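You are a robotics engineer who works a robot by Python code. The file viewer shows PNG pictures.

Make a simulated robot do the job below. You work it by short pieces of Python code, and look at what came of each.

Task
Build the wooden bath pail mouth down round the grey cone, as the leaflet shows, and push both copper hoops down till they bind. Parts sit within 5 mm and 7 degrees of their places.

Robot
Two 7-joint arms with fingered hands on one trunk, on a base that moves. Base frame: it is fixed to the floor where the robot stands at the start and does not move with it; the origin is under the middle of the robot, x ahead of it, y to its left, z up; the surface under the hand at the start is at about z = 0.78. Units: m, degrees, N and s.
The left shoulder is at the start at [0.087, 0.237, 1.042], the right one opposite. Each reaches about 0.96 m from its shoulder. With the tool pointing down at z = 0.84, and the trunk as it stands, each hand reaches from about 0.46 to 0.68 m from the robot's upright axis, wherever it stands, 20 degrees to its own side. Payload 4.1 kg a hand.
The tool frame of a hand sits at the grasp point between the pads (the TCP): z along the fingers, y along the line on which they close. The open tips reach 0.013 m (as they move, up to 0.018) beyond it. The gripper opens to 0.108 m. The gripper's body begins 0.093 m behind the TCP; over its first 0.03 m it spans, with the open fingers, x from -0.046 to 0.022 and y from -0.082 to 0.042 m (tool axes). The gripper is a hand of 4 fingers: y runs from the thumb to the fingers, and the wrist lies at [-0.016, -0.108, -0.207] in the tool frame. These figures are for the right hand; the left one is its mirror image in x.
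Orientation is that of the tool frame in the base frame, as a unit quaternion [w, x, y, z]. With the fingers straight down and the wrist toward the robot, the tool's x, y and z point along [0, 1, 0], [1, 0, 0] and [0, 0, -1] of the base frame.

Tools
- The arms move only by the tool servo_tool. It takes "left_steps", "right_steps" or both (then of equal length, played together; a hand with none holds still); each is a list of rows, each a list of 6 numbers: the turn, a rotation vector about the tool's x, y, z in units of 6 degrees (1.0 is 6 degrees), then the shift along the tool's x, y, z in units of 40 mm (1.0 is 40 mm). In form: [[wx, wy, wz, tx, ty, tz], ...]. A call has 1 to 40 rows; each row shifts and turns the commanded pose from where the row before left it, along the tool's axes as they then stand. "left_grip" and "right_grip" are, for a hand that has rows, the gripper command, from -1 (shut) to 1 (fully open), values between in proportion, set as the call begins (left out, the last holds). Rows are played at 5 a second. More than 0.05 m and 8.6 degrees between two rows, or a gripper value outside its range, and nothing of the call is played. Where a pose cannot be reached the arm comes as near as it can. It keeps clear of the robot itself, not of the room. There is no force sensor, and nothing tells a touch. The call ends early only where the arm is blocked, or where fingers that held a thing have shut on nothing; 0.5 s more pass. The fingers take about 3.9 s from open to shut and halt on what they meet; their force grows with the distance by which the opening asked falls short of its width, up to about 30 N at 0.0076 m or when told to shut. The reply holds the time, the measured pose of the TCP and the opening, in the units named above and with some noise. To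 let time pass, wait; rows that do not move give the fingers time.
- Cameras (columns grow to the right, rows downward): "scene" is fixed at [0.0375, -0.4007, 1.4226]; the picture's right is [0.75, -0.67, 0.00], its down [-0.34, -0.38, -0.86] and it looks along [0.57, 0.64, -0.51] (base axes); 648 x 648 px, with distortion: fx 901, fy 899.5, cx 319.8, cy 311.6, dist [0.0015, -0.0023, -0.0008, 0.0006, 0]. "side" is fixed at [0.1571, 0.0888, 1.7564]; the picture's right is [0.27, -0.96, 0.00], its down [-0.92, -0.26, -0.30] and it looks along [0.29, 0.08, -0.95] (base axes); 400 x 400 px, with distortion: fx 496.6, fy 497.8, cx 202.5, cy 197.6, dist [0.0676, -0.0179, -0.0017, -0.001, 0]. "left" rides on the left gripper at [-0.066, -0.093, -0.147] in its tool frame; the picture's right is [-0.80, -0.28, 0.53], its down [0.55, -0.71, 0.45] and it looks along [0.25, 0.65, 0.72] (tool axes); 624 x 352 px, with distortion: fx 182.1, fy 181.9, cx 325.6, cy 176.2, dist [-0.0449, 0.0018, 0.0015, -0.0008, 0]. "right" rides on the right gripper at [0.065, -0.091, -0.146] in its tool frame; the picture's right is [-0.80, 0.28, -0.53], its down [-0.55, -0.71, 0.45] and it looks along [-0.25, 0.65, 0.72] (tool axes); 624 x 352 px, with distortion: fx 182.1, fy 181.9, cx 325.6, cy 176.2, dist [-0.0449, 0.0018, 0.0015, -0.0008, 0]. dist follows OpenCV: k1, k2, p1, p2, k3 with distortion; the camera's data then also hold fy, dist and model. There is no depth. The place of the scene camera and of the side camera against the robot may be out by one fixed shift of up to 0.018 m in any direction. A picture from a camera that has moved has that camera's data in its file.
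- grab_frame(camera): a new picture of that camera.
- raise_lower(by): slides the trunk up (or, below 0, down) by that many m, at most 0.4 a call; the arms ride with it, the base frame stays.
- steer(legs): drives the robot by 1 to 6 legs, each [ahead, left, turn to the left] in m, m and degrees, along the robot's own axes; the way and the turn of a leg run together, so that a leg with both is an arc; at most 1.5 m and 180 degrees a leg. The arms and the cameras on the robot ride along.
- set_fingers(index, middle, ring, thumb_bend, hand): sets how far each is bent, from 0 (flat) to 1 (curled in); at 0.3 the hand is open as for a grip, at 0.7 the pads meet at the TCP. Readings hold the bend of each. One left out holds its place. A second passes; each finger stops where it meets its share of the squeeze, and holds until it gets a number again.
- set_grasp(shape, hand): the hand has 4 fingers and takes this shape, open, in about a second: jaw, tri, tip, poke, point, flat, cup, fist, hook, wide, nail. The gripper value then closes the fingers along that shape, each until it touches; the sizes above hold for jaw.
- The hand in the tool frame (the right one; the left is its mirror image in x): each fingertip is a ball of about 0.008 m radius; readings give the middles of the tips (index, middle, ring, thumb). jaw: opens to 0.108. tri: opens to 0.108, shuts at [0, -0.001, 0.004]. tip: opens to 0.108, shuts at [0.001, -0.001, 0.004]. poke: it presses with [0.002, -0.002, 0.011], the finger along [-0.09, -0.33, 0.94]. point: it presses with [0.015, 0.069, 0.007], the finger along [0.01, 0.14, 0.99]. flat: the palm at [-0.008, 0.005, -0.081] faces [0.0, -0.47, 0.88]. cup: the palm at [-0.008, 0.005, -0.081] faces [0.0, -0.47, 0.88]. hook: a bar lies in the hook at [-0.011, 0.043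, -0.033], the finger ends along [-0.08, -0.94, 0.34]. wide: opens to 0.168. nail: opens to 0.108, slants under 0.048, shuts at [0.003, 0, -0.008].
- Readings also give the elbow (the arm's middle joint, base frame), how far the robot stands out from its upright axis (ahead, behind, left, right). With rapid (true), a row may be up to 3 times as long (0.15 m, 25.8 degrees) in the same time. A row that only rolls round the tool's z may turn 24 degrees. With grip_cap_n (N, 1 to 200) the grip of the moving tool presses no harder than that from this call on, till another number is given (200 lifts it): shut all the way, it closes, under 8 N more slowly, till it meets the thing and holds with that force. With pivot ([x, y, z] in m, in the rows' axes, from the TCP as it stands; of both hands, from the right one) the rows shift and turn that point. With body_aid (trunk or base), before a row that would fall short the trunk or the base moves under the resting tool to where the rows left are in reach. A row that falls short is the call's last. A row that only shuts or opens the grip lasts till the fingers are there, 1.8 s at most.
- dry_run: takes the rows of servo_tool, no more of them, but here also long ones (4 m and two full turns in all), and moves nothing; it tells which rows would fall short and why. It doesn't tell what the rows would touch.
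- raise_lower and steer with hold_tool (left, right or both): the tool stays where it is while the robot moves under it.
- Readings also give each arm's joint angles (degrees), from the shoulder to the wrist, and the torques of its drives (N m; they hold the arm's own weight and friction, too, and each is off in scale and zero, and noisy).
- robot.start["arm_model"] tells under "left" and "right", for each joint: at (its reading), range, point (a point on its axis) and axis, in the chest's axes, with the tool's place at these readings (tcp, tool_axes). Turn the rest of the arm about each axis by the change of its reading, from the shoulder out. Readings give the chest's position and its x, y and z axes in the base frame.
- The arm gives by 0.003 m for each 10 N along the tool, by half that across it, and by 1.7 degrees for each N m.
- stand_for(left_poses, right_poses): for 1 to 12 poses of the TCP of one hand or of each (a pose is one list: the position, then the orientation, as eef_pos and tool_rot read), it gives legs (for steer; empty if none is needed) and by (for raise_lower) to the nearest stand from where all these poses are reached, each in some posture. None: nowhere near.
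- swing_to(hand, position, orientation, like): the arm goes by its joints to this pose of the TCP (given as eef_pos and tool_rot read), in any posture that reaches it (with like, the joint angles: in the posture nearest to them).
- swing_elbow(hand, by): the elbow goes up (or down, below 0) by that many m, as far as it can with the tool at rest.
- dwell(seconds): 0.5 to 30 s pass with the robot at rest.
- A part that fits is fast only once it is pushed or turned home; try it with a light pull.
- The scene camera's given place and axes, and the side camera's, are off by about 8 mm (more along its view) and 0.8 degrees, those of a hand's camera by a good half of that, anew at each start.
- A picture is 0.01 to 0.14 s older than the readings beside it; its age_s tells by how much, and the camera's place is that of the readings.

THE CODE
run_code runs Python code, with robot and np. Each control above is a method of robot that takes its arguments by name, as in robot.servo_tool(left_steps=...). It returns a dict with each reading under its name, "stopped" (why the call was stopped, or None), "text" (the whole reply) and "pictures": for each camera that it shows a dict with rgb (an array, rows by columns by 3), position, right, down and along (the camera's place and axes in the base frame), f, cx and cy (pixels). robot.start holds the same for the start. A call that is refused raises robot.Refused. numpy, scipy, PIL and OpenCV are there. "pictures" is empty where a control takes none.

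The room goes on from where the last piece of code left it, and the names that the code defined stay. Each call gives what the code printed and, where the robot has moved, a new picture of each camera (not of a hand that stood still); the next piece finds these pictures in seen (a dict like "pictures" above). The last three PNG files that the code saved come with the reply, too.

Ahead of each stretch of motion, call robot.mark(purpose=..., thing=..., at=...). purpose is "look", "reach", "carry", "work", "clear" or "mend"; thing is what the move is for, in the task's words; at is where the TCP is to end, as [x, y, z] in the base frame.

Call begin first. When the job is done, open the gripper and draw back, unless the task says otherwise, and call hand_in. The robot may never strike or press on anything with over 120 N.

Request:
begin()

```text
The code runs in /workdir/runs/start0.
clock: 0.0
left_eef_pos: [0.5189, 0.4302, 1.1239]
left_tool_rot: [0.001, 0.707, 0.707, -0.001]
left_width: 0.1079
left_shape: jaw
left_bend: [0.3, 0.3, 0.3, 0.3]
left_fingertips: [[-0.0089, 0.0614, 0.0041], [0.0104, 0.0625, 0.0032], [0.0278, 0.0616, -0.0002], [0.0067, -0.0612, 0.0016]]
left_joint angles: [52.5, 91.3, -5.8, 118.9, 92.3, -97.8, 43.3]
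left_joint torques: [11.98, 11.34, 6.9, -0.76, -1.35, 0.64, 0.03]
left_elbow: [0.1919, 0.6028, 1.1129]
right_eef_pos: [0.5564, -0.0769, 1.1728]
right_tool_rot: [0.0, 0.707, 0.707, -0.001]
right_width: 0.1081
right_shape: jaw
right_bend: [0.3, 0.3, 0.3, 0.3]
right_fingertips: [[0.0088, 0.0616, 0.0038], [-0.0098, 0.062, 0.0032], [-0.0281, 0.0619, -0.0004], [-0.0073, -0.0605, 0.0026]]
right_joint angles: [109.8, 53.8, -54.3, 91.8, -95.9, 103.7, -119.2]
right_joint torques: [20.02, 4.31, 7.8, -3.36, -0.13, -0.48, 0.38]
right_elbow: [0.3864, -0.3912, 1.2439]
trunk travel left (down, up): [-0.541, 0.399]
robot x, y, heading: [-0.0001, 0.0019, -0.2]
stands out: [0.639, 0.289, 0.675, 0.469]
chest position: [0.0037, 0.0012, 1.0332]
chest axes: [[1.0, 0.0, -0.0035], [0.0, 1.0, -0.0013], [0.0035, 0.0013, 1.0]]
at 0 s; pictures: scene, right, left, side
```

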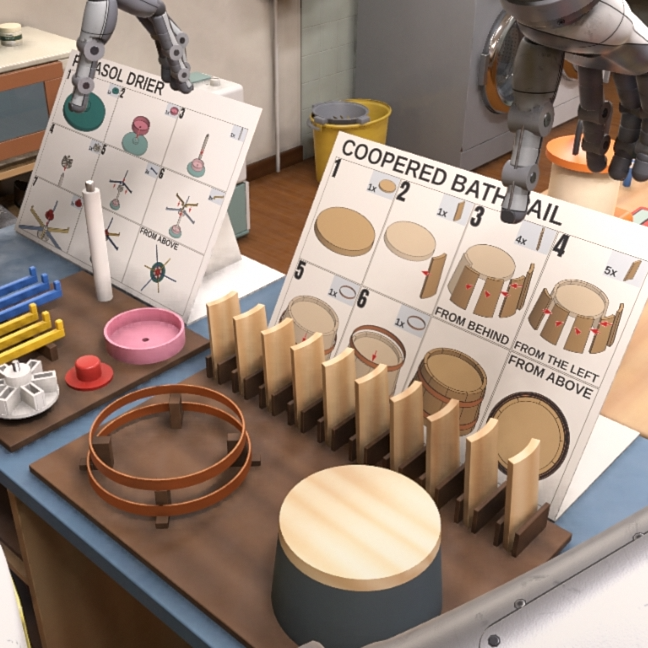

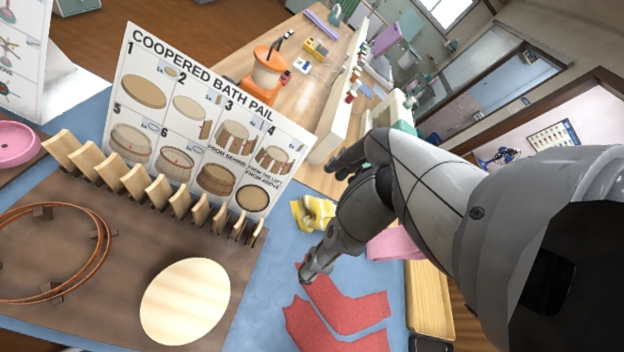

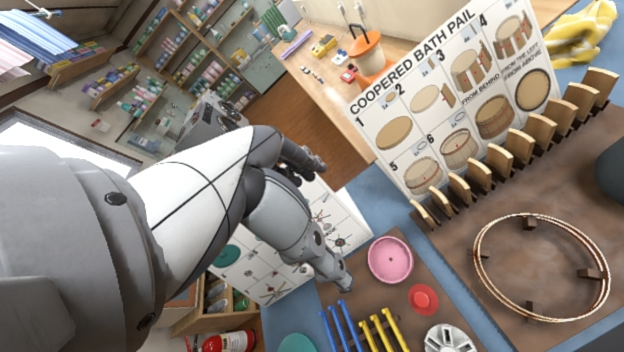

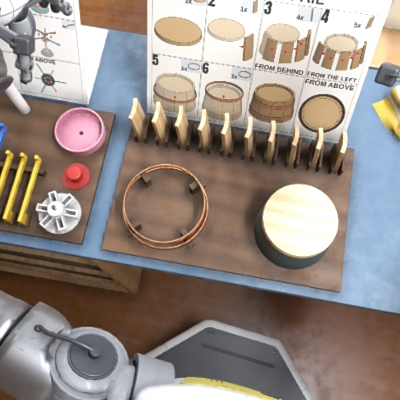

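```python
from PIL import Image
import cv2, os
print(robot.start.keys())
P=robot.start['pictures']
for k,v in P.items():
    print(k,{a:(b if a!='rgb' else b.shape) for a,b in v.items()})
def crop(p,box,s,name):
    im=Image.fromarray(np.asarray(p['rgb']).astype(np.uint8)).crop(box)
    im=im.resize((int(im.width*s),int(im.height*s)),Image.LANCZOS); im.save(name)
crop(P['scene'],(270,120,648,420),3.5,'a.png')
crop(P['scene'],(180,260,600,648),3,'b.png')
crop(P['side'],(90,0,400,310),4,'c.png')
print(robot.start['arm_model'])
print(os.listdir('.'))
```

```text
dict_keys(['stopped', 'text', 'clock', 'left_eef_pos', 'left_tool_rot', 'left_width', 'left_shape', 'left_bend', 'left_fingertips', 'left_joint angles', 'left_joint torques', 'left_elbow', 'right_eef_pos', 'right_tool_rot', 'right_width', 'right_shape', 'right_bend', 'right_fingertips', 'right_joint angles', 'right_joint torques', 'right_elbow', 'trunk travel left (down, up)', 'robot x, y, heading', 'stands out', 'chest position', 'chest axes', 'pictures', 'arm_model'])
scene {'position': array([ 0.0375, -0.4007,  1.4226]), 'right': array([ 0.7468, -0.6651,  0.    ]), 'down': array([-0.3408, -0.3827, -0.8587]), 'along': array([ 0.5711,  0.6413, -0.5124]), 'f': 901.0, 'cx': 319.8, 'cy': 311.6, 'fy': 899.5, 'dist': array([ 0.0015, -0.0023, -0.0008,  0.0006,  0.    ]), 'model': 'radial', 'age_s': 0.025, 'rgb': (648, 648, 3)}
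right {'position': array([ 0.4664, -0.0127,  1.3176]), 'right': array([ 0.2838, -0.7972,  0.5328]), 'down': array([-0.7058, -0.5498, -0.4468]), 'along': array([ 0.6491, -0.2493, -0.7187]), 'f': 182.1, 'cx': 325.6, 'cy': 176.2, 'fy': 181.9, 'dist': array([-0.0449,  0.0018,  0.0015, -0.0008,  0.    ]), 'model': 'radial', 'age_s': 0.042, 'rgb': (352, 624, 3)}
left {'position': array([0.4279, 0.3644, 1.27  ]), 'right': array([-0.2832, -0.7983, -0.5314]), 'down': array([-0.7054,  0.5488, -0.4485]), 'along': array([ 0.6497,  0.2478, -0.7187]), 'f': 182.1, 'cx': 325.6, 'cy': 176.2, 'fy': 181.9, 'dist': array([-0.0449,  0.0018,  0.0015, -0.0008,  0.    ]), 'model': 'radial', 'age_s': 0.02, 'rgb': (352, 624, 3)}
side {'position': array([0.1571, 0.0888, 1.7564]), 'right': array([ 0.2693, -0.963 ,  0.    ]), 'down': array([-0.9174, -0.2566, -0.3042]), 'along': array([ 0.2929,  0.0819, -0.9526]), 'f': 496.6, 'cx': 202.5, 'cy': 197.6, 'fy': 497.8, 'dist': array([ 0.0676, -0.0179, -0.0017, -0.001 ,  0.    ]), 'model': 'radial', 'age_s': 0.026, 'rgb': (400, 400, 3)}
{'left': {'at': [52.53, 91.31, -5.79, 118.89, 92.27, -97.83, 43.33], 'range': [[-66.0, 170.0], [-23.0, 147.0], [-147.0, 147.0], [2.0, 144.0], [-164.0, 164.0], [-115.0, 115.0], [-172.0, 172.0]], 'point': [[0.0663, 0.1643, 0.0007], [0.0836, 0.2354, 0.009], [0.1085, 0.3466, 0.0237], [0.188, 0.5983, 0.0796], [0.2561, 0.5495, 0.1512], [0.4018, 0.4441, 0.3006], [0.4351, 0.4442, 0.2568]], 'axis': [[0.0011, -0.955, -0.2967], [0.6056, -0.2355, 0.7601], [-0.2167, -0.9679, -0.1273], [0.7007, -0.0634, -0.7106], [-0.4905, 0.6805, -0.5444], [-0.5455, -0.7269, -0.4172], [-0.6064, -0.0013, 0.7951]], 'slides': [False, False, False, False, False, False, False], 'tcp': [0.5112, 0.4282, 0.0942], 'tool_axes': [[-0.0002, 1.0, 0.0015], [1.0, 0.0002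, 0.0058], [0.0058, 0.0015, -1.0]]}, 'right': {'at': [109.78, 53.84, -54.31, 91.8, -95.93, 103.68, -119.15], 'range': [[-66.0, 170.0], [-23.0, 147.0], [-147.0, 147.0], [2.0, 144.0], [-164.0, 164.0], [-115.0, 115.0], [-172.0, 172.0]], 'point': [[0.0663, -0.167, 0.0003], [0.0867, -0.232, 0.0281], [0.1732, -0.2884, 0.0784], [0.3833, -0.3936, 0.2112], [0.4319, -0.3187, 0.2758], [0.439, -0.0966, 0.3484], [0.4724, -0.0965, 0.3046]], 'axis': [[-0.001, -0.9557, 0.2943], [0.3416, -0.2769, -0.8981], [0.7534, -0.4906, 0.4378], [-0.6052, -0.257, 0.7534], [0.2333, 0.8476, 0.4766], [-0.6945, 0.4883, -0.5284], [0.6061, 0.0014, -0.7954]], 'slides': [False, False, False, False, False, False, False], 'tcp': [0.5484, -0.08, 0.142], 'tool_axes': [[0.0002, 1.0, 0.0019], [1.0, -0.0002, 0.0053], [0.0053, 0.0019, -1.0]]}}
['now.json', '.link', '.new', 'a.png', '.mark', 'c.png', '.shown', 'printed.txt', 'pics', 'b.png']
at 0 s; pictures: a.png, b.png, c.png
```

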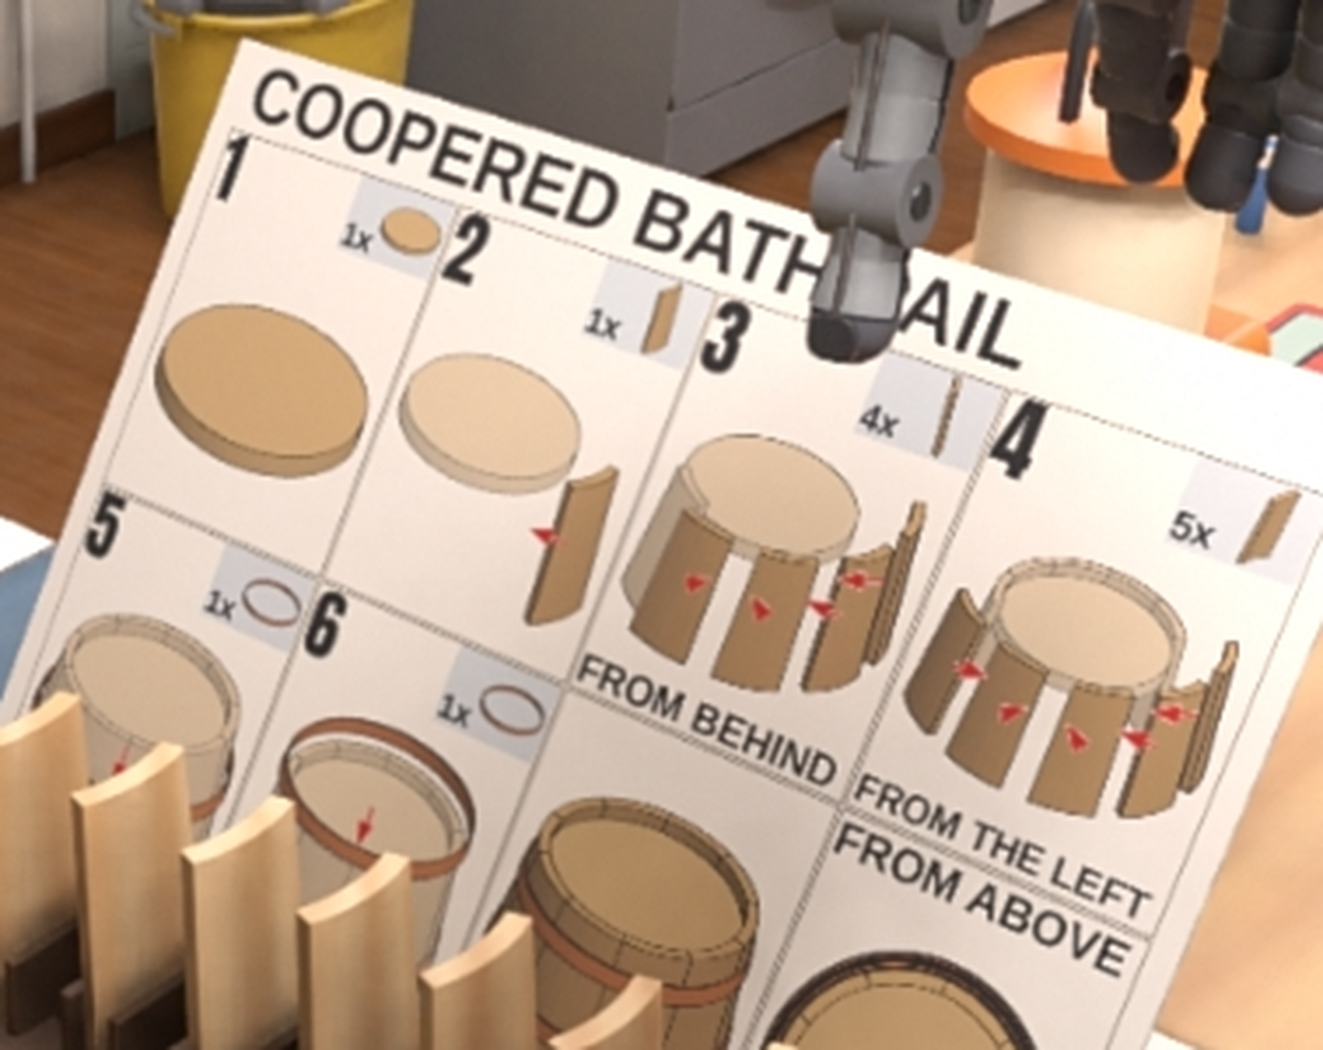

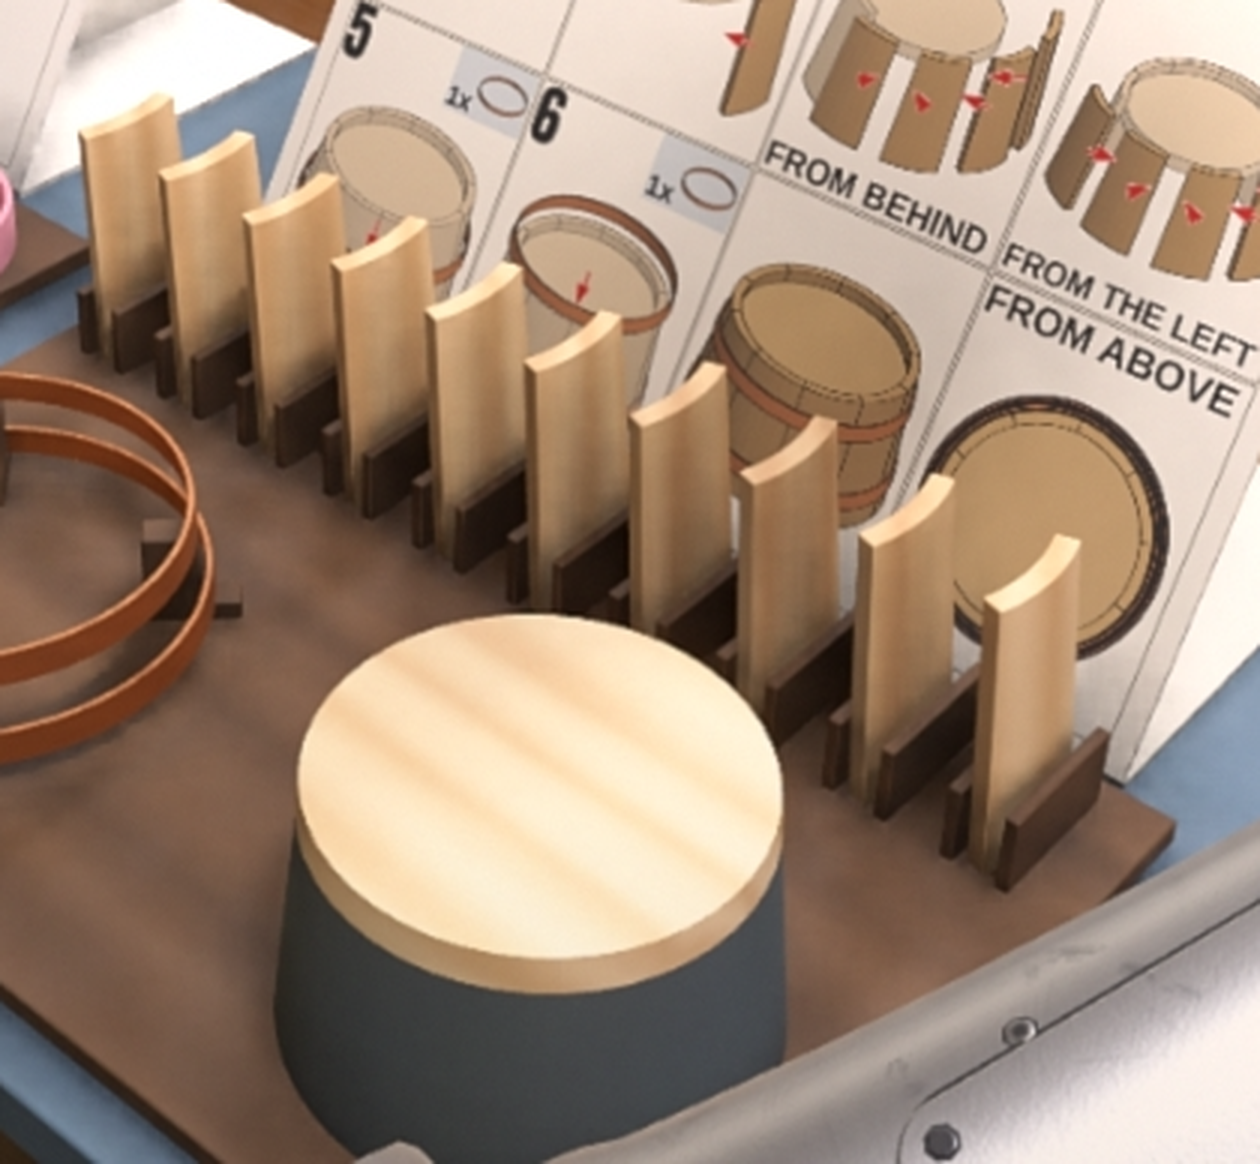

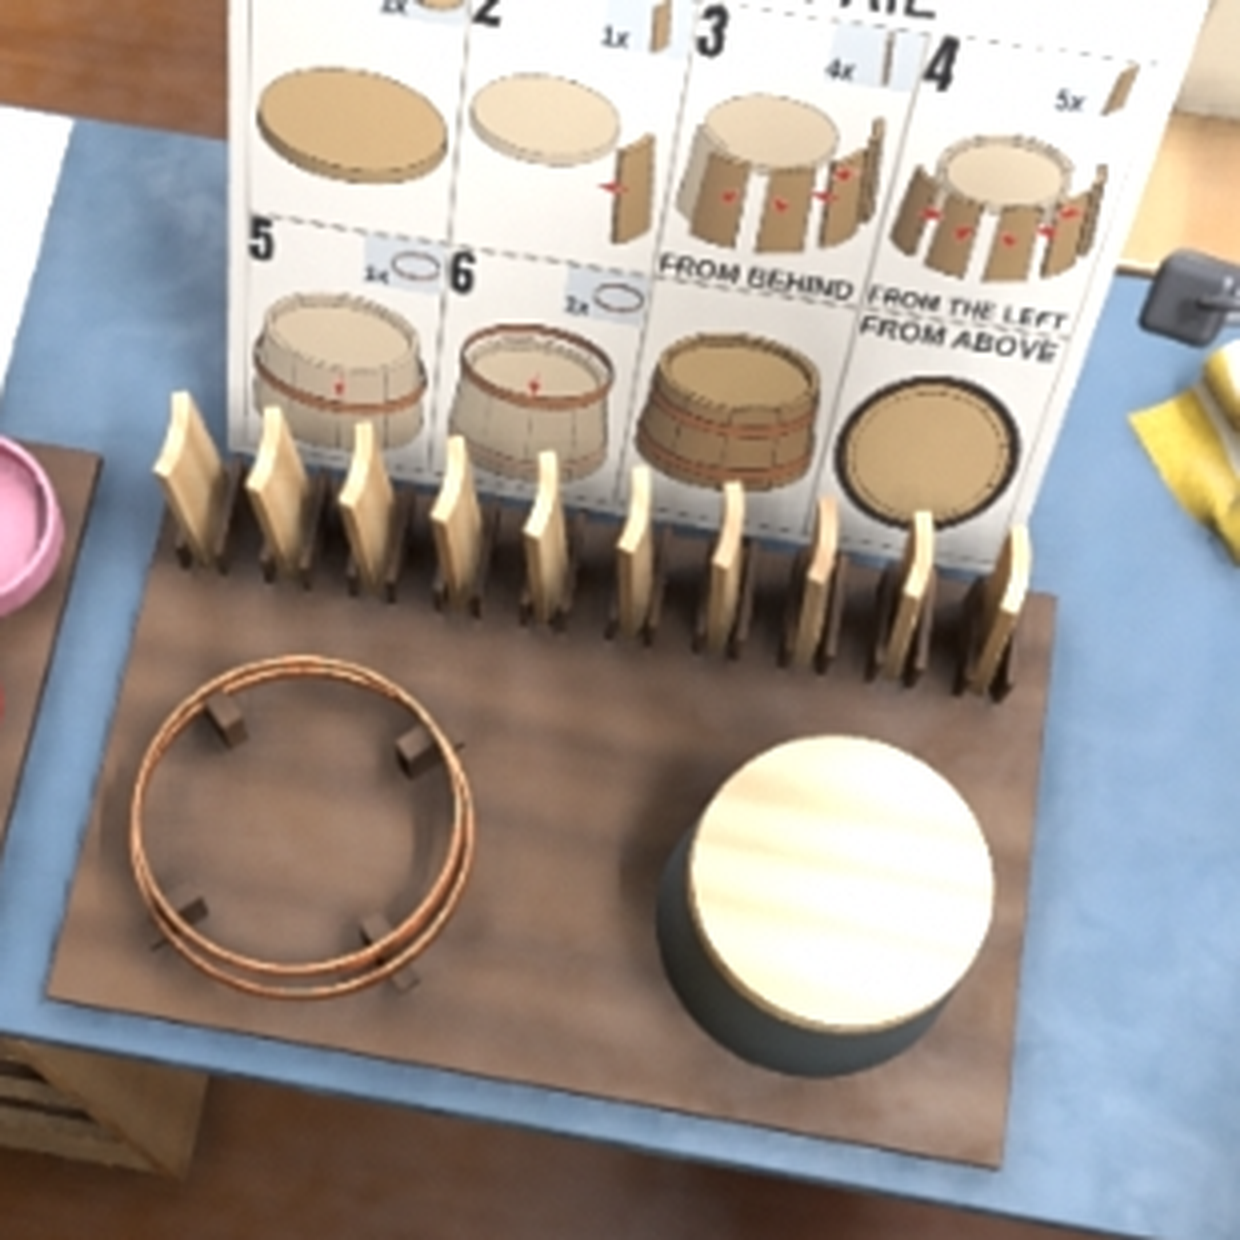

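```python
import time
def avg(cam,n=8):
    ps=[robot.grab_frame(camera=cam)['pictures'][cam] for i in range(n)]
    p=dict(ps[-1]); p['rgb']=np.mean([np.asarray(q['rgb'],float) for q in ps],0)
    for k in ('position','right','down','along'): p[k]=np.mean([q[k] for q in ps],0)
    return p
t=time.time()
A={c:avg(c) for c in ('scene','side','left','right')}
print(time.time()-t)
r=robot.grab_frame(camera='side'); print(r['text'], r.keys())
def crop(p,box,s,name,gamma=1,grid=None):
    a=np.clip(np.asarray(p['rgb'],float),0,255)
    a=(a/255)**gamma*255
    im=Image.fromarray(a.astype(np.uint8)).crop(box)
    im=im.resize((int(im.width*s),int(im.height*s)),Image.BICUBIC)
    if name: im.save(name)
    return im
crop(A['scene'],(70,370,280,540),6,'a.png',0.7)
crop(A['scene'],(380,370,580,570),6,'b.png',0.8)
crop(A['right'],(0,110,310,352),4,'c.png',0.8)
```

```text
13.24975848197937
taken dict_keys(['stopped', 'text', 'taken', 'pictures'])
at 0 s; pictures: a.png, b.png, c.png
```

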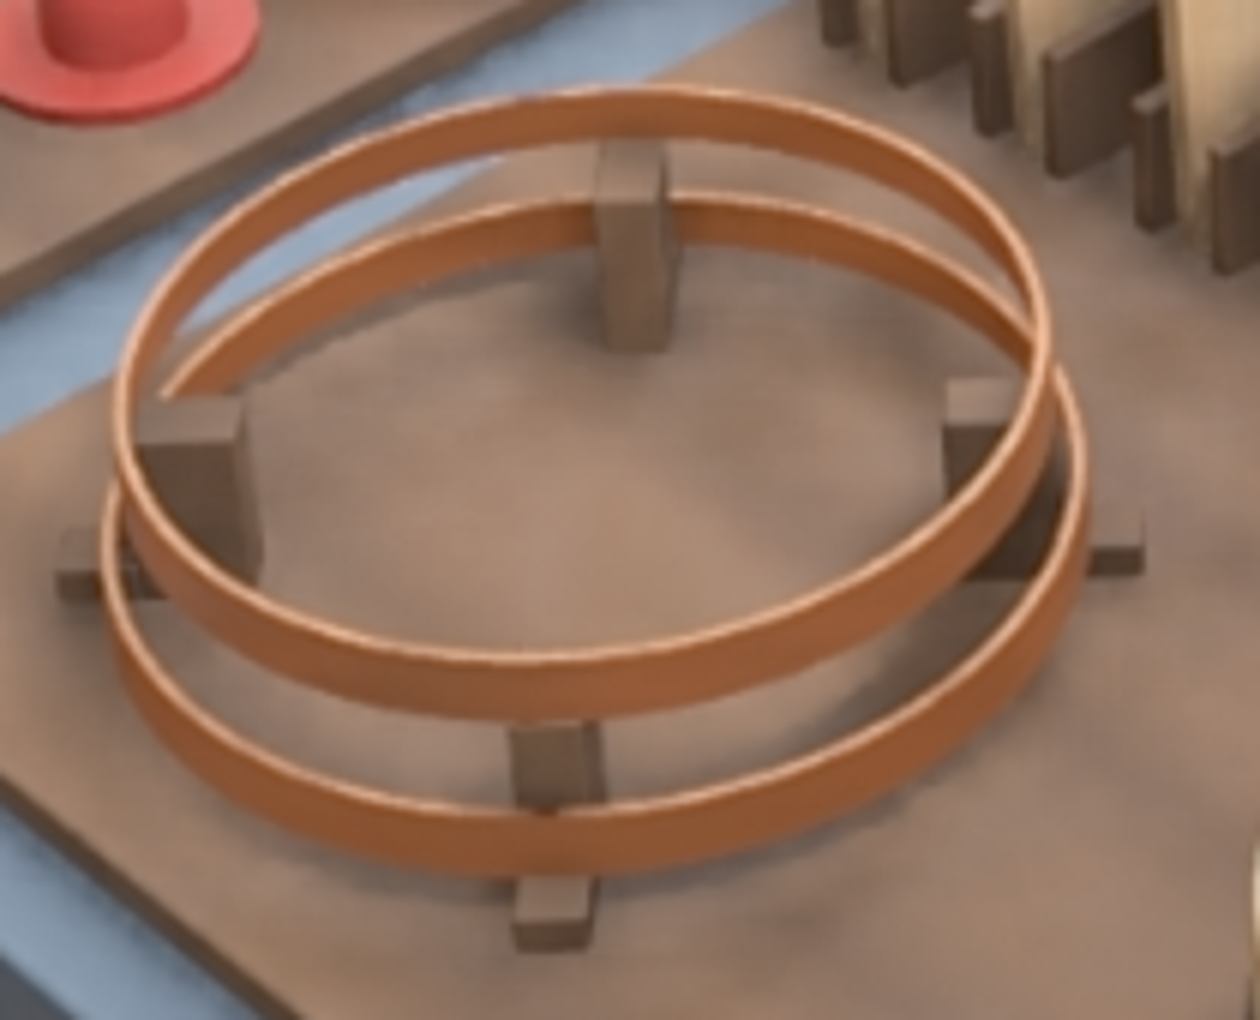

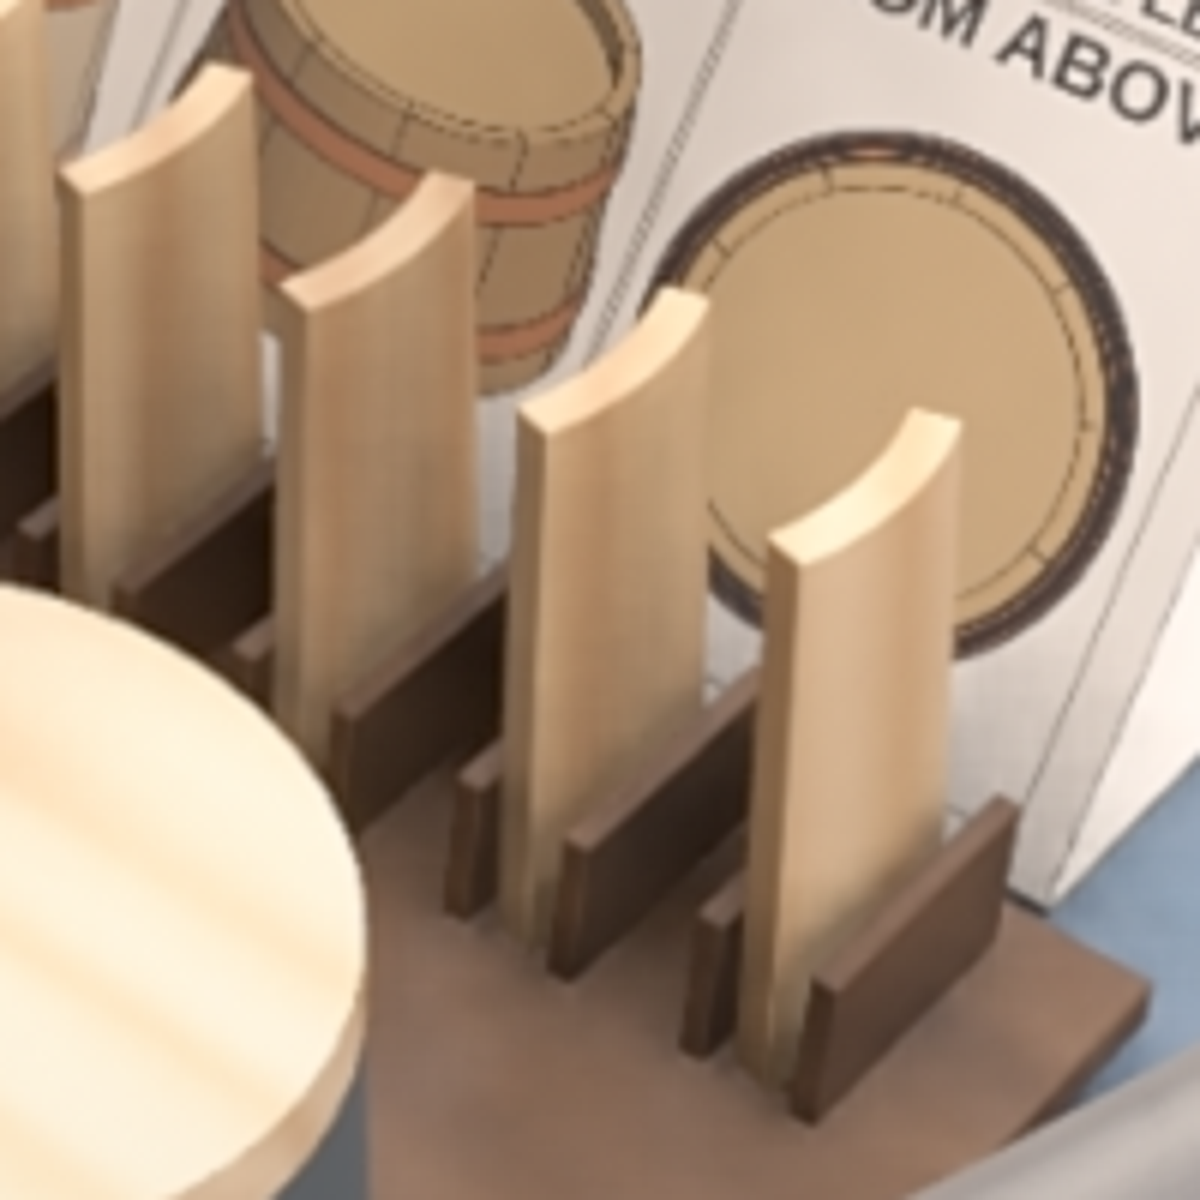

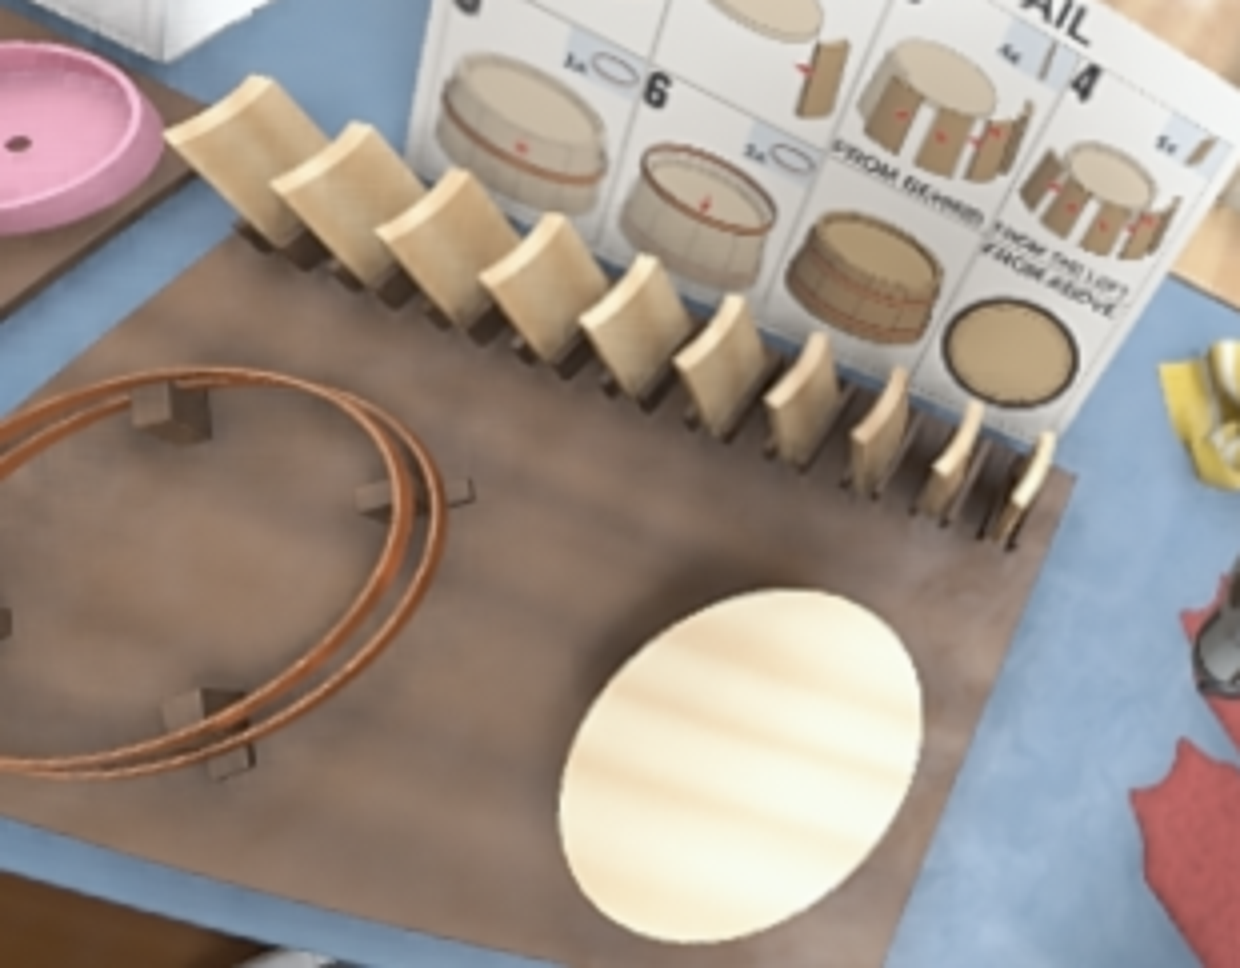

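```python
crop(A['left'],(400,50,624,352),4,'a.png',0.8)
crop(A['side'],(120,85,360,185),6,'b.png',1.0)
crop(A['scene'],(195,280,405,470),6,'c.png',1.0)
```

```text
at 0 s; pictures: a.png, b.png, c.png
```

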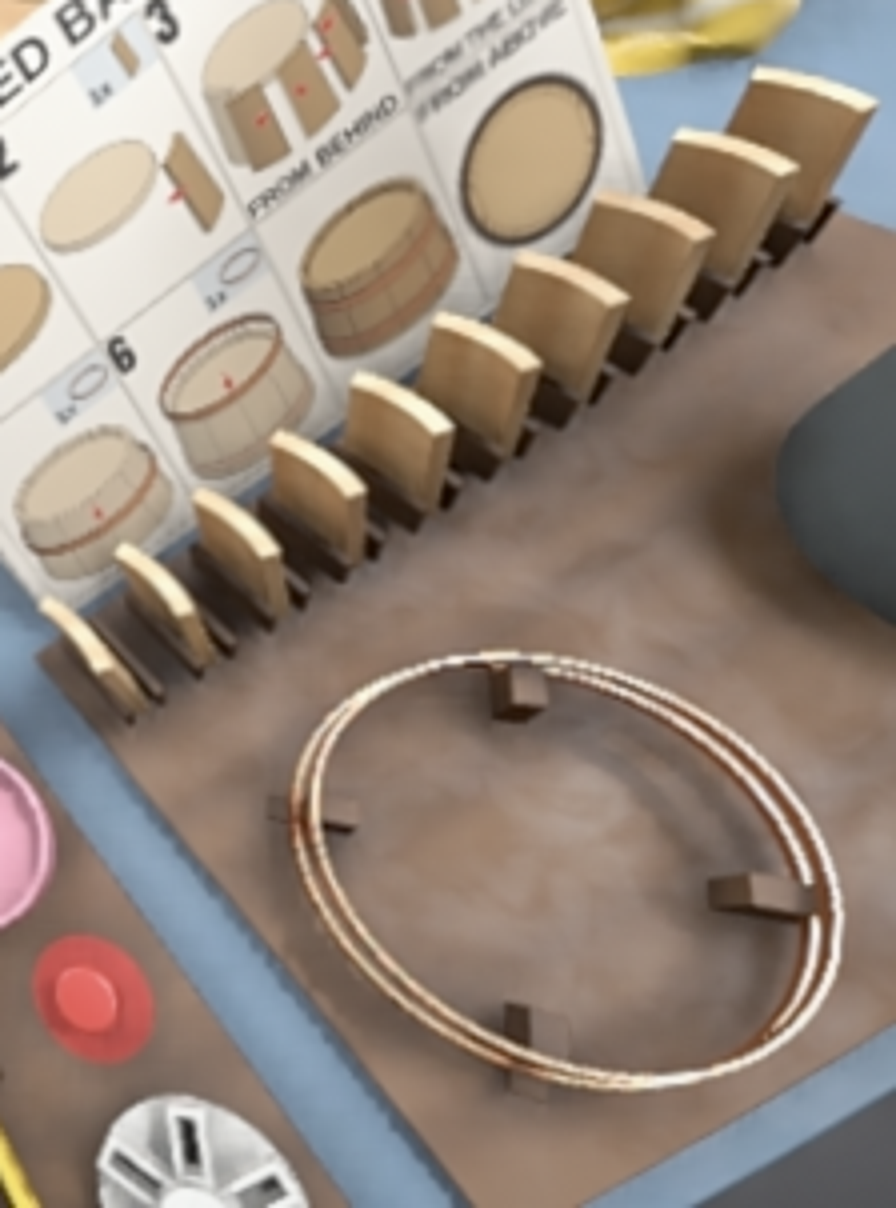

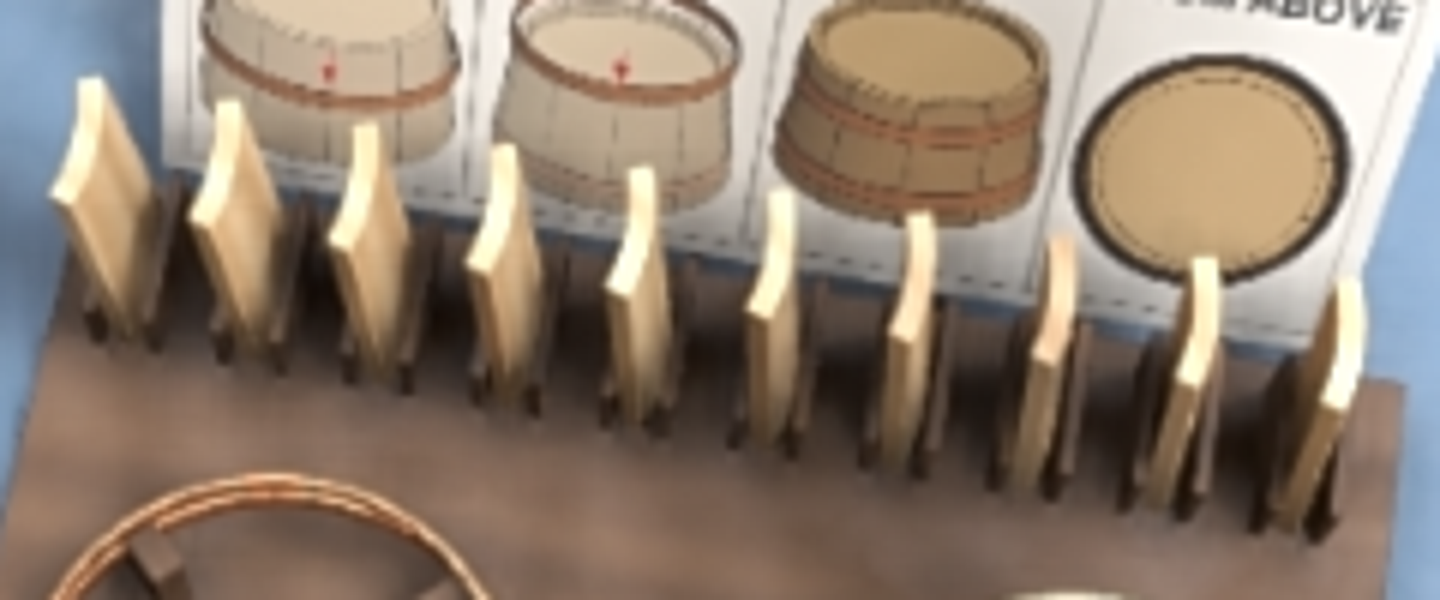

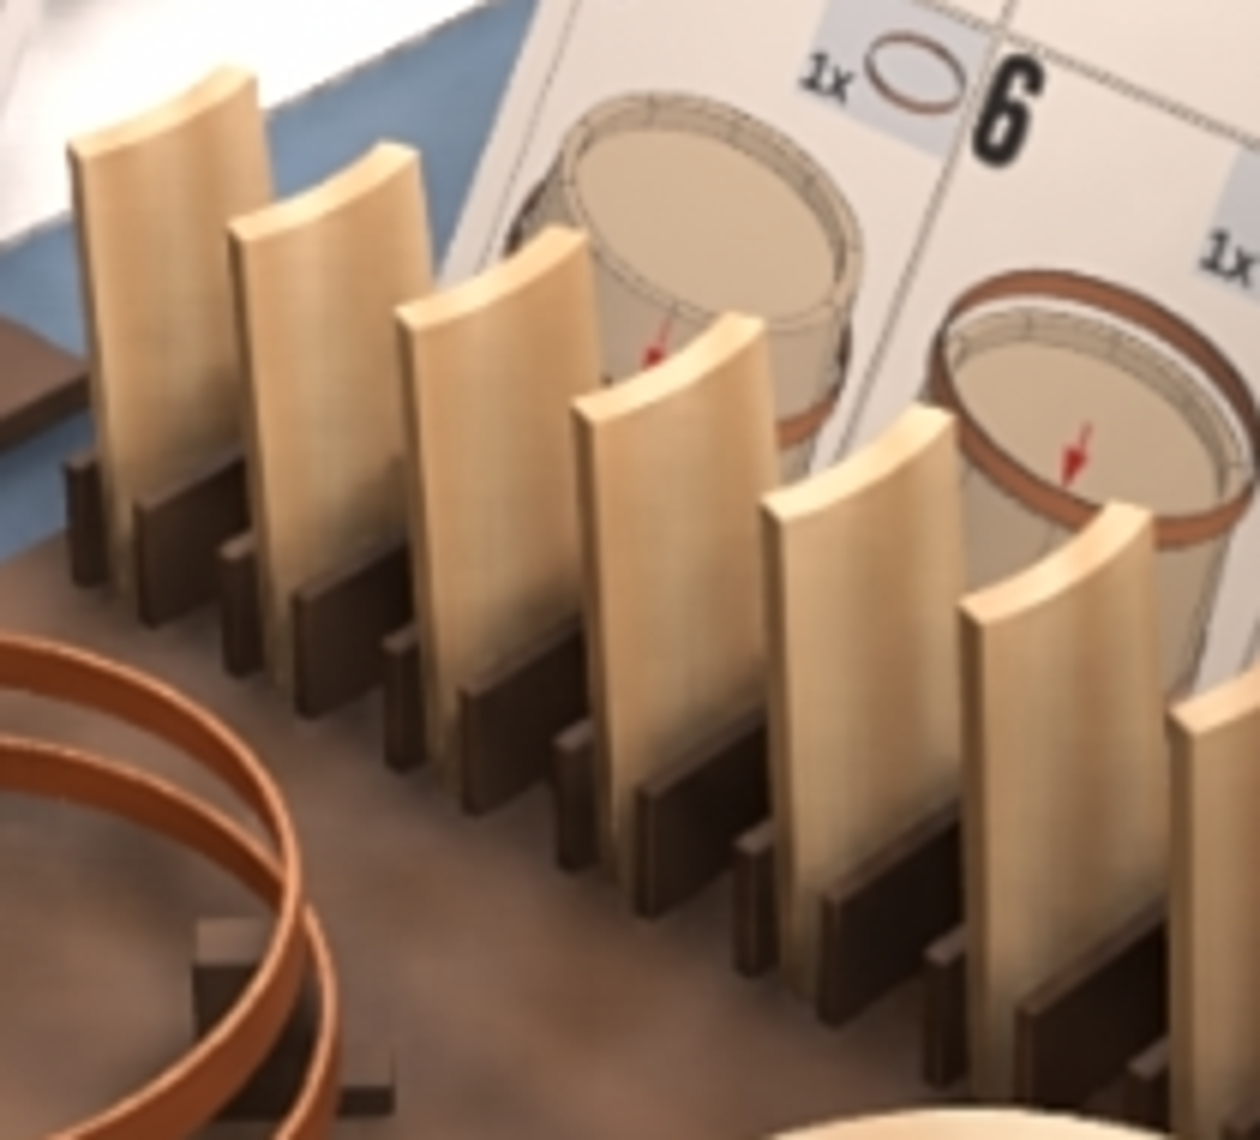

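```python
from scipy.spatial.transform import Rotation as Rot
from scipy.optimize import least_squares
np.set_printoptions(precision=4,suppress=True,linewidth=160)
def camRT(p,d=None):
    R=np.array([p['right'],p['down'],p['along']],float).T
    u,s,vt=np.linalg.svd(R); R=u@vt
    t=np.array(p['position'],float)
    if d is not None:
        t=t+R@d[3:6]; R=R@Rot.from_rotvec(d[:3]).as_matrix()
    return R,t
def proj(p,X,d=None):
    R,t=camRT(p,d); c=(np.atleast_2d(X)-t)@R
    x=c[:,0]/c[:,2]; y=c[:,1]/c[:,2]; k1,k2,p1,p2,k3=p['dist']; r2=x*x+y*y
    g=1+k1*r2+k2*r2**2+k3*r2**3
    xd=x*g+2*p1*x*y+p2*(r2+2*x*x); yd=y*g+p1*(r2+2*y*y)+2*p2*x*y
    return np.c_[p['f']*xd+p['cx'],p['fy']*yd+p['cy']]
def ray(p,uv,d=None):
    R,t=camRT(p,d)
    K=np.array([[p['f'],0,p['cx']],[0,p['fy'],p['cy']],[0,0,1]])
    n=cv2.undistortPointsIter(np.array(uv,float).reshape(-1,1,2),K,np.array(p['dist'],float),None,None,(3,100,1e-10)).reshape(-1,2)
    v=np.c_[n,np.ones(len(n))]@R.T
    return t,v/np.linalg.norm(v,axis=1)[:,None]
def onz(p,uv,z,d=None):
    t,v=ray(p,uv,d); return t+v*((z-t[2])/v[:,2])[:,None]
def tri(rays):
    M=np.zeros((3,3));b=np.zeros(3)
    for t,v in rays:
        v=v.ravel();Q=np.eye(3)-np.outer(v,v);M+=Q;b+=Q@t
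    return np.linalg.solve(M,b)
def U(x0,y0,s,pt): return np.array([x0,y0])+np.array(pt,float)/s-0.5
sc=[[(67,142),(82,158),(224,64),(256,76)],[(228,224),(244,241),(383,141),(417,152)],[(396,311),(413,330),(549,224),(587,234)],[(572,402),(591,421),(727,311),(765,321)],[(763,499),(781,518),(915,404),(953,414)],[(960,603),(980,624),(1110,501),(1152,512)]]
sc2=[[(60,171),(80,194),(208,64),(252,73)],[(281,286),(305,310),(428,172),(474,182)],[(520,410),(546,434),(664,288),(709,297)],[(769,538),(799,564),(913,409),(962,422)]]
SC=np.array([U(195,280,6,s) for s in sc]+[U(380,370,6,s) for s in sc2])
SD=U(120,85,6,[[(62,199),(91,79)],[(201,222),(229,101)],[(340,246),(367,125)],[(479,268),(504,146)],[(619,292),(641,168)],[(760,315),(780,191)],[(902,338),(918,213)],[(1045,361),(1061,236)],[(1189,383),(1204,258)],[(1334,407),(1347,280)]])
LF=U(400,50,4,[[(106,667),(47,600)],[(186,611),(124,546)],[(270,555),(202,491)],[(357,493),(280,433)],[(446,430),(358,377)],[(535,367),(437,318)],[(623,302),(517,257)],[(707,237),(597,197)],[(793,172),(677,135)],[(873,107),(755,73)]])
RG=U(0,110,4,[[(170,137),(260,77)],[(277,186),(360,125)],[(382,234),(458,170)],[(485,279),(554,214)],[(586,322),(646,256)],[(680,364),(735,296)],[(771,402),(819,334)],[(857,439),(899,369)],[(939,472),(976,402)],[(1018,503),(1049,434)]])
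obs={}
for i in range(10):
    obs[f'n{i}']={'scene':SC[i,:2].mean(0),'side':SD[i,0],'left':LF[i,0],'right':RG[i,0]}
    obs[f'f{i}']={'scene':SC[i,2:].mean(0),'side':SD[i,1],'left':LF[i,1],'right':RG[i,1]}
obs['bFR']={'scene':U(380,370,6,(1150,985)),'side':U(90,0,4,(1056,597)),'right':U(0,110,4,(1076,477))}
obs['bNL']={'scene':np.array([29.5,466]),'side':U(90,0,4,(48,995))}
obs['leafTL']={'scene':U(270,120,3.5,(243,39)),'right':np.array([127.5,20.5]),'left':np.array([347.5,106.5])}
obs['red']={'scene':np.array([87,362]),'left':U(400,50,4,(86,998)),'side':np.array([73.5,173.5])}
obs['pink']={'scene':np.array([145,338.5]),'left':np.array([391,260]),'side':np.array([80,132]),'right':U(0,110,4,(18,143))}
cams=['scene','side','left','right']; names=list(obs)
X0=np.array([tri([ray(A[c],uv) for c,uv in obs[n].items()]) for n in names])
sig={'scene':(0.008,0.008),'side':(0.008,0.008),'left':(0.005,0.003),'right':(0.005,0.003)}
def res(x):
    D=x[:24].reshape(4,6);X=x[24:].reshape(-1,3);r=[]
    for j,c in enumerate(cams):
        idx=[i for i,n in enumerate(names) if c in obs[n]]
        r.append(((proj(A[c],X[idx],D[j])-np.array([obs[names[i]][c] for i in idx]))/0.4).ravel())
        r.append(D[j,:3]/sig[c][0]);r.append(D[j,3:]/sig[c][1])
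    return np.concatenate(r)
s=least_squares(res,np.r_[np.zeros(24),X0.ravel()],loss='soft_l1')
D={c:s.x[6*j:6*j+6] for j,c in enumerate(cams)};X=s.x[24:].reshape(-1,3)
print(D,np.sqrt(np.mean(s.fun**2)))
for n,x,x0 in zip(names,X,X0):print(n,x,x0)
```

```text
{'scene': array([ 0.001 ,  0.0102, -0.0072,  0.0016,  0.0092,  0.0045]), 'side': array([-0.0029,  0.0006, -0.0037, -0.0018, -0.0061,  0.0091]), 'left': array([-0.0029, -0.0056, -0.0023, -0.0003,  0.0011,  0.0022]), 'right': array([-0.0066, -0.0014,  0.0037,  0.005 ,  0.0005, -0.0103])} 0.6315242672099062
n0 [0.542  0.3417 0.8904] [0.5382 0.3392 0.8983]
f0 [0.584  0.3457 0.891 ] [0.5792 0.3426 0.8998]
n1 [0.5469 0.2975 0.8902] [0.5429 0.2953 0.8984]
f1 [0.588  0.3005 0.8921] [0.5831 0.2978 0.9012]
n2 [0.5511 0.2531 0.89  ] [0.547  0.2513 0.8984]
f2 [0.5922 0.2559 0.8924] [0.5871 0.2537 0.9019]
n3 [0.5554 0.2084 0.8906] [0.5512 0.207  0.8995]
f3 [0.597  0.2116 0.8923] [0.5917 0.2099 0.9023]
n4 [0.5598 0.1633 0.891 ] [0.5554 0.1625 0.9002]
f4 [0.602  0.1677 0.8914] [0.5964 0.1667 0.9016]
n5 [0.5638 0.1186 0.891 ] [0.5592 0.1185 0.9006]
f5 [0.6068 0.1234 0.891 ] [0.6009 0.123  0.9014]
n6 [0.568  0.074  0.8913] [0.5633 0.0746 0.9012]
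f6 [0.6114 0.0791 0.891 ] [0.6053 0.0794 0.9017]
n7 [0.5726 0.0297 0.8911] [0.5677 0.0309 0.9012]
f7 [0.6158 0.0345 0.891 ] [0.6096 0.0356 0.9017]
n8 [ 0.5769 -0.0153  0.8914] [ 0.572  -0.0131  0.9014]
f8 [ 0.6202 -0.0104  0.8913] [ 0.6141 -0.0085  0.9021]
n9 [ 0.5813 -0.0597  0.8917] [ 0.5765 -0.057   0.9016]
f9 [ 0.6246 -0.0554  0.8917] [ 0.6185 -0.0526  0.9023]
bFR [ 0.6441 -0.0985  0.7919] [ 0.6385 -0.0947  0.8028]
bNL [0.3036 0.3362 0.7879] [0.2932 0.3311 0.8106]
leafTL [0.7483 0.3466 1.0496] [0.7391 0.3424 1.0569]
red [0.4301 0.4349 0.8129] [0.4225 0.4312 0.8295]
pink [0.5224 0.4567 0.7968] [0.5185 0.4543 0.8044]
at 0 s; pictures: none, as the robot has not moved
```

```python
from scipy.ndimage import map_coordinates, gaussian_filter
def circ(c,r,z,a): 
    a=np.radians(np.asarray(a,float)); return np.c_[c[0]+r*np.cos(a),c[1]+r*np.sin(a),np.full(len(a),z)]
AA=np.arange(0,360,0.25)
def cdist(p,d,c,r,z,pts):
    # signed px distance approx
    W=onz(p,pts,z,d); e=W[:,:2]-c; a=np.degrees(np.arctan2(e[:,1],e[:,0]))
    q=proj(p,circ(c,r,z,a),d); q2=proj(p,circ(c,r,z,a+0.1),d); t=q2-q; t/=np.linalg.norm(t,axis=1)[:,None]
    return (pts-q)[:,0]*t[:,1]-(pts-q)[:,1]*t[:,0]
def fitc(ob,x0,fixz=None):
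    def f(x):
        z=fixz if fixz else x[3]
        return np.concatenate([cdist(A[c],D[c],x[:2],x[2],z,np.array(p)) for c,p in ob.items()])
    s=least_squares(f,x0);return s.x,np.sqrt(np.mean(s.fun**2))
cob={}
cob['dtop']={'scene':U(180,260,3,[(298,775),(540,614),(783,800),(540,958),(380,660),(720,680),(380,905),(720,900)]),'side':U(90,0,4,[(692,870),(835,736),(994,885),(845,1025)]),'right':U(0,110,4,[(560,810),(790,588),(922,720),(695,942)])}
cob['hs']={'scene':U(70,370,6,[(122,410),(640,90),(1043,335),(530,657),(300,172),(900,143),(250,578),(880,556)]),'side':U(90,0,4,[(300,970),(300,659),(458,815),(134,810)]),'right':U(0,110,4,[(398,510),(200,369),(60,764),(300,665)])}
cob['hl']={'scene':U(70,370,6,[(108,550),(720,194),(1080,460),(550,813),(300,290),(900,238),(250,738),(880,722)]),'side':U(90,0,4,[(300,993),(472,830)]),'right':U(0,110,4,[(437,510),(100,775),(320,690)])}
print(fitc(cob['dtop'],[0.44,-0.01,0.065,0.88]))
print(fitc(cob['hs'],[0.42,0.24,0.075,0.84]))
print(fitc(cob['hl'],[0.42,0.24,0.085,0.81]))
cob['cbot']={'scene':U(180,260,3,[(276,1020),(300,1105),(350,1155)]),'side':U(90,0,4,[(657,915),(700,1025),(820,1077),(900,1052)]),'left':U(400,50,4,[(778,475),(800,545),(860,605)])}
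print(fitc(cob['cbot'],[0.44,-0.01,0.08,0.79],0.79))
cob['dbot']={'scene':U(180,260,3,[(540,993),(400,955),(700,950),(320,880),(770,875)])}
print(fitc(cob['dbot'],[0.44,-0.01,0.08,0.79],0.87))
```

```text
(array([ 0.4391, -0.0149,  0.0666,  0.8822]), np.float64(0.8083743421517656))
(array([0.4133, 0.2366, 0.0769, 0.8409]), np.float64(0.7674902860074949))
(array([0.4131, 0.2356, 0.0821, 0.8136]), np.float64(0.5171158873278112))
(array([ 0.4386, -0.0148,  0.0746,  0.79  ]), np.float64(0.33752539118983754))
(array([ 0.4387, -0.0154,  0.0666,  0.79  ]), np.float64(0.4176550876876817))
at 0 s; pictures: none, as the robot has not moved
```

```python
# leaflet plane
Lp={'TL':{'scene':U(270,120,3.5,(243,39)),'right':np.array([127.5,20.5]),'left':np.array([347.5,106.5])},
'BR':{'scene':U(380,370,6,(1048,905)),'side':U(120,85,6,(1340,350))},
'ar6':{'scene':U(195,280,6,(1074,468)),'side':U(120,85,6,(622,70)),'left':U(400,50,4,(228,382)),'right':U(0,110,4,(705,205))},
'ar5':{'scene':U(195,280,6,(655,360)),'side':U(120,85,6,(329,73)),'left':U(400,50,4,(98,513)),'right':U(0,110,4,(521,148))},
'ar2':{'scene':U(270,120,3.5,(545,536)),'side':U(90,0,4,(610,187)),'left':U(400,50,4,(176,196)),'right':U(0,110,4,(803,70))},
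'ar4':{'scene':U(270,120,3.5,(1076,738)),'side':U(90,0,4,(1009,240)),'right':U(0,110,4,(1099,228))}}
LX={k:tri([ray(A[c],uv,D[c]) for c,uv in o.items()]) for k,o in Lp.items()};print(LX)
Q=np.array([LX[k] for k in ('TL','ar6','ar5','ar2','ar4')]);m=Q.mean(0);n=np.linalg.svd(Q-m)[2][2];n*=np.sign(n[2]);print(n)
ex=np.cross([0,0,1],n);ex/=np.linalg.norm(ex);ey=np.cross(ex,n);print(ex,ey)
leaf_m,leaf_n=m,n
g=np.meshgrid(np.arange(0,0.44,0.0003),np.arange(0,0.31,0.0003))
W=LX['TL']+g[0].reshape(-1,1)*ex+g[1].reshape(-1,1)*ey
for c,nm in (('scene','a.png'),('side','b.png')):
    uv=proj(A[c],W,D[c]).reshape(*g[0].shape,2).astype(np.float32)
    Image.fromarray(np.clip(cv2.remap(A[c]['rgb'].astype(np.float32),uv[...,0],uv[...,1],cv2.INTER_CUBIC),0,255).astype(np.uint8)).save(nm)
crop(A['scene'],(480,0,648,230),5,'c.png',0.6)
```

```text
{'TL': array([0.7487, 0.3467, 1.0501]), 'BR': array([ 0.6522, -0.0752,  0.7878]), 'ar6': array([0.661 , 0.1882, 0.8434]), 'ar5': array([0.641 , 0.2873, 0.8273]), 'ar2': array([0.7181, 0.1709, 0.9396]), 'ar4': array([ 0.7356, -0.0136,  0.9435])}
[-0.8831 -0.1044  0.4574]
[ 0.1173 -0.9931  0.    ] [-0.4542 -0.0537 -0.8893]
at 0 s; pictures: a.png, b.png, c.png
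```

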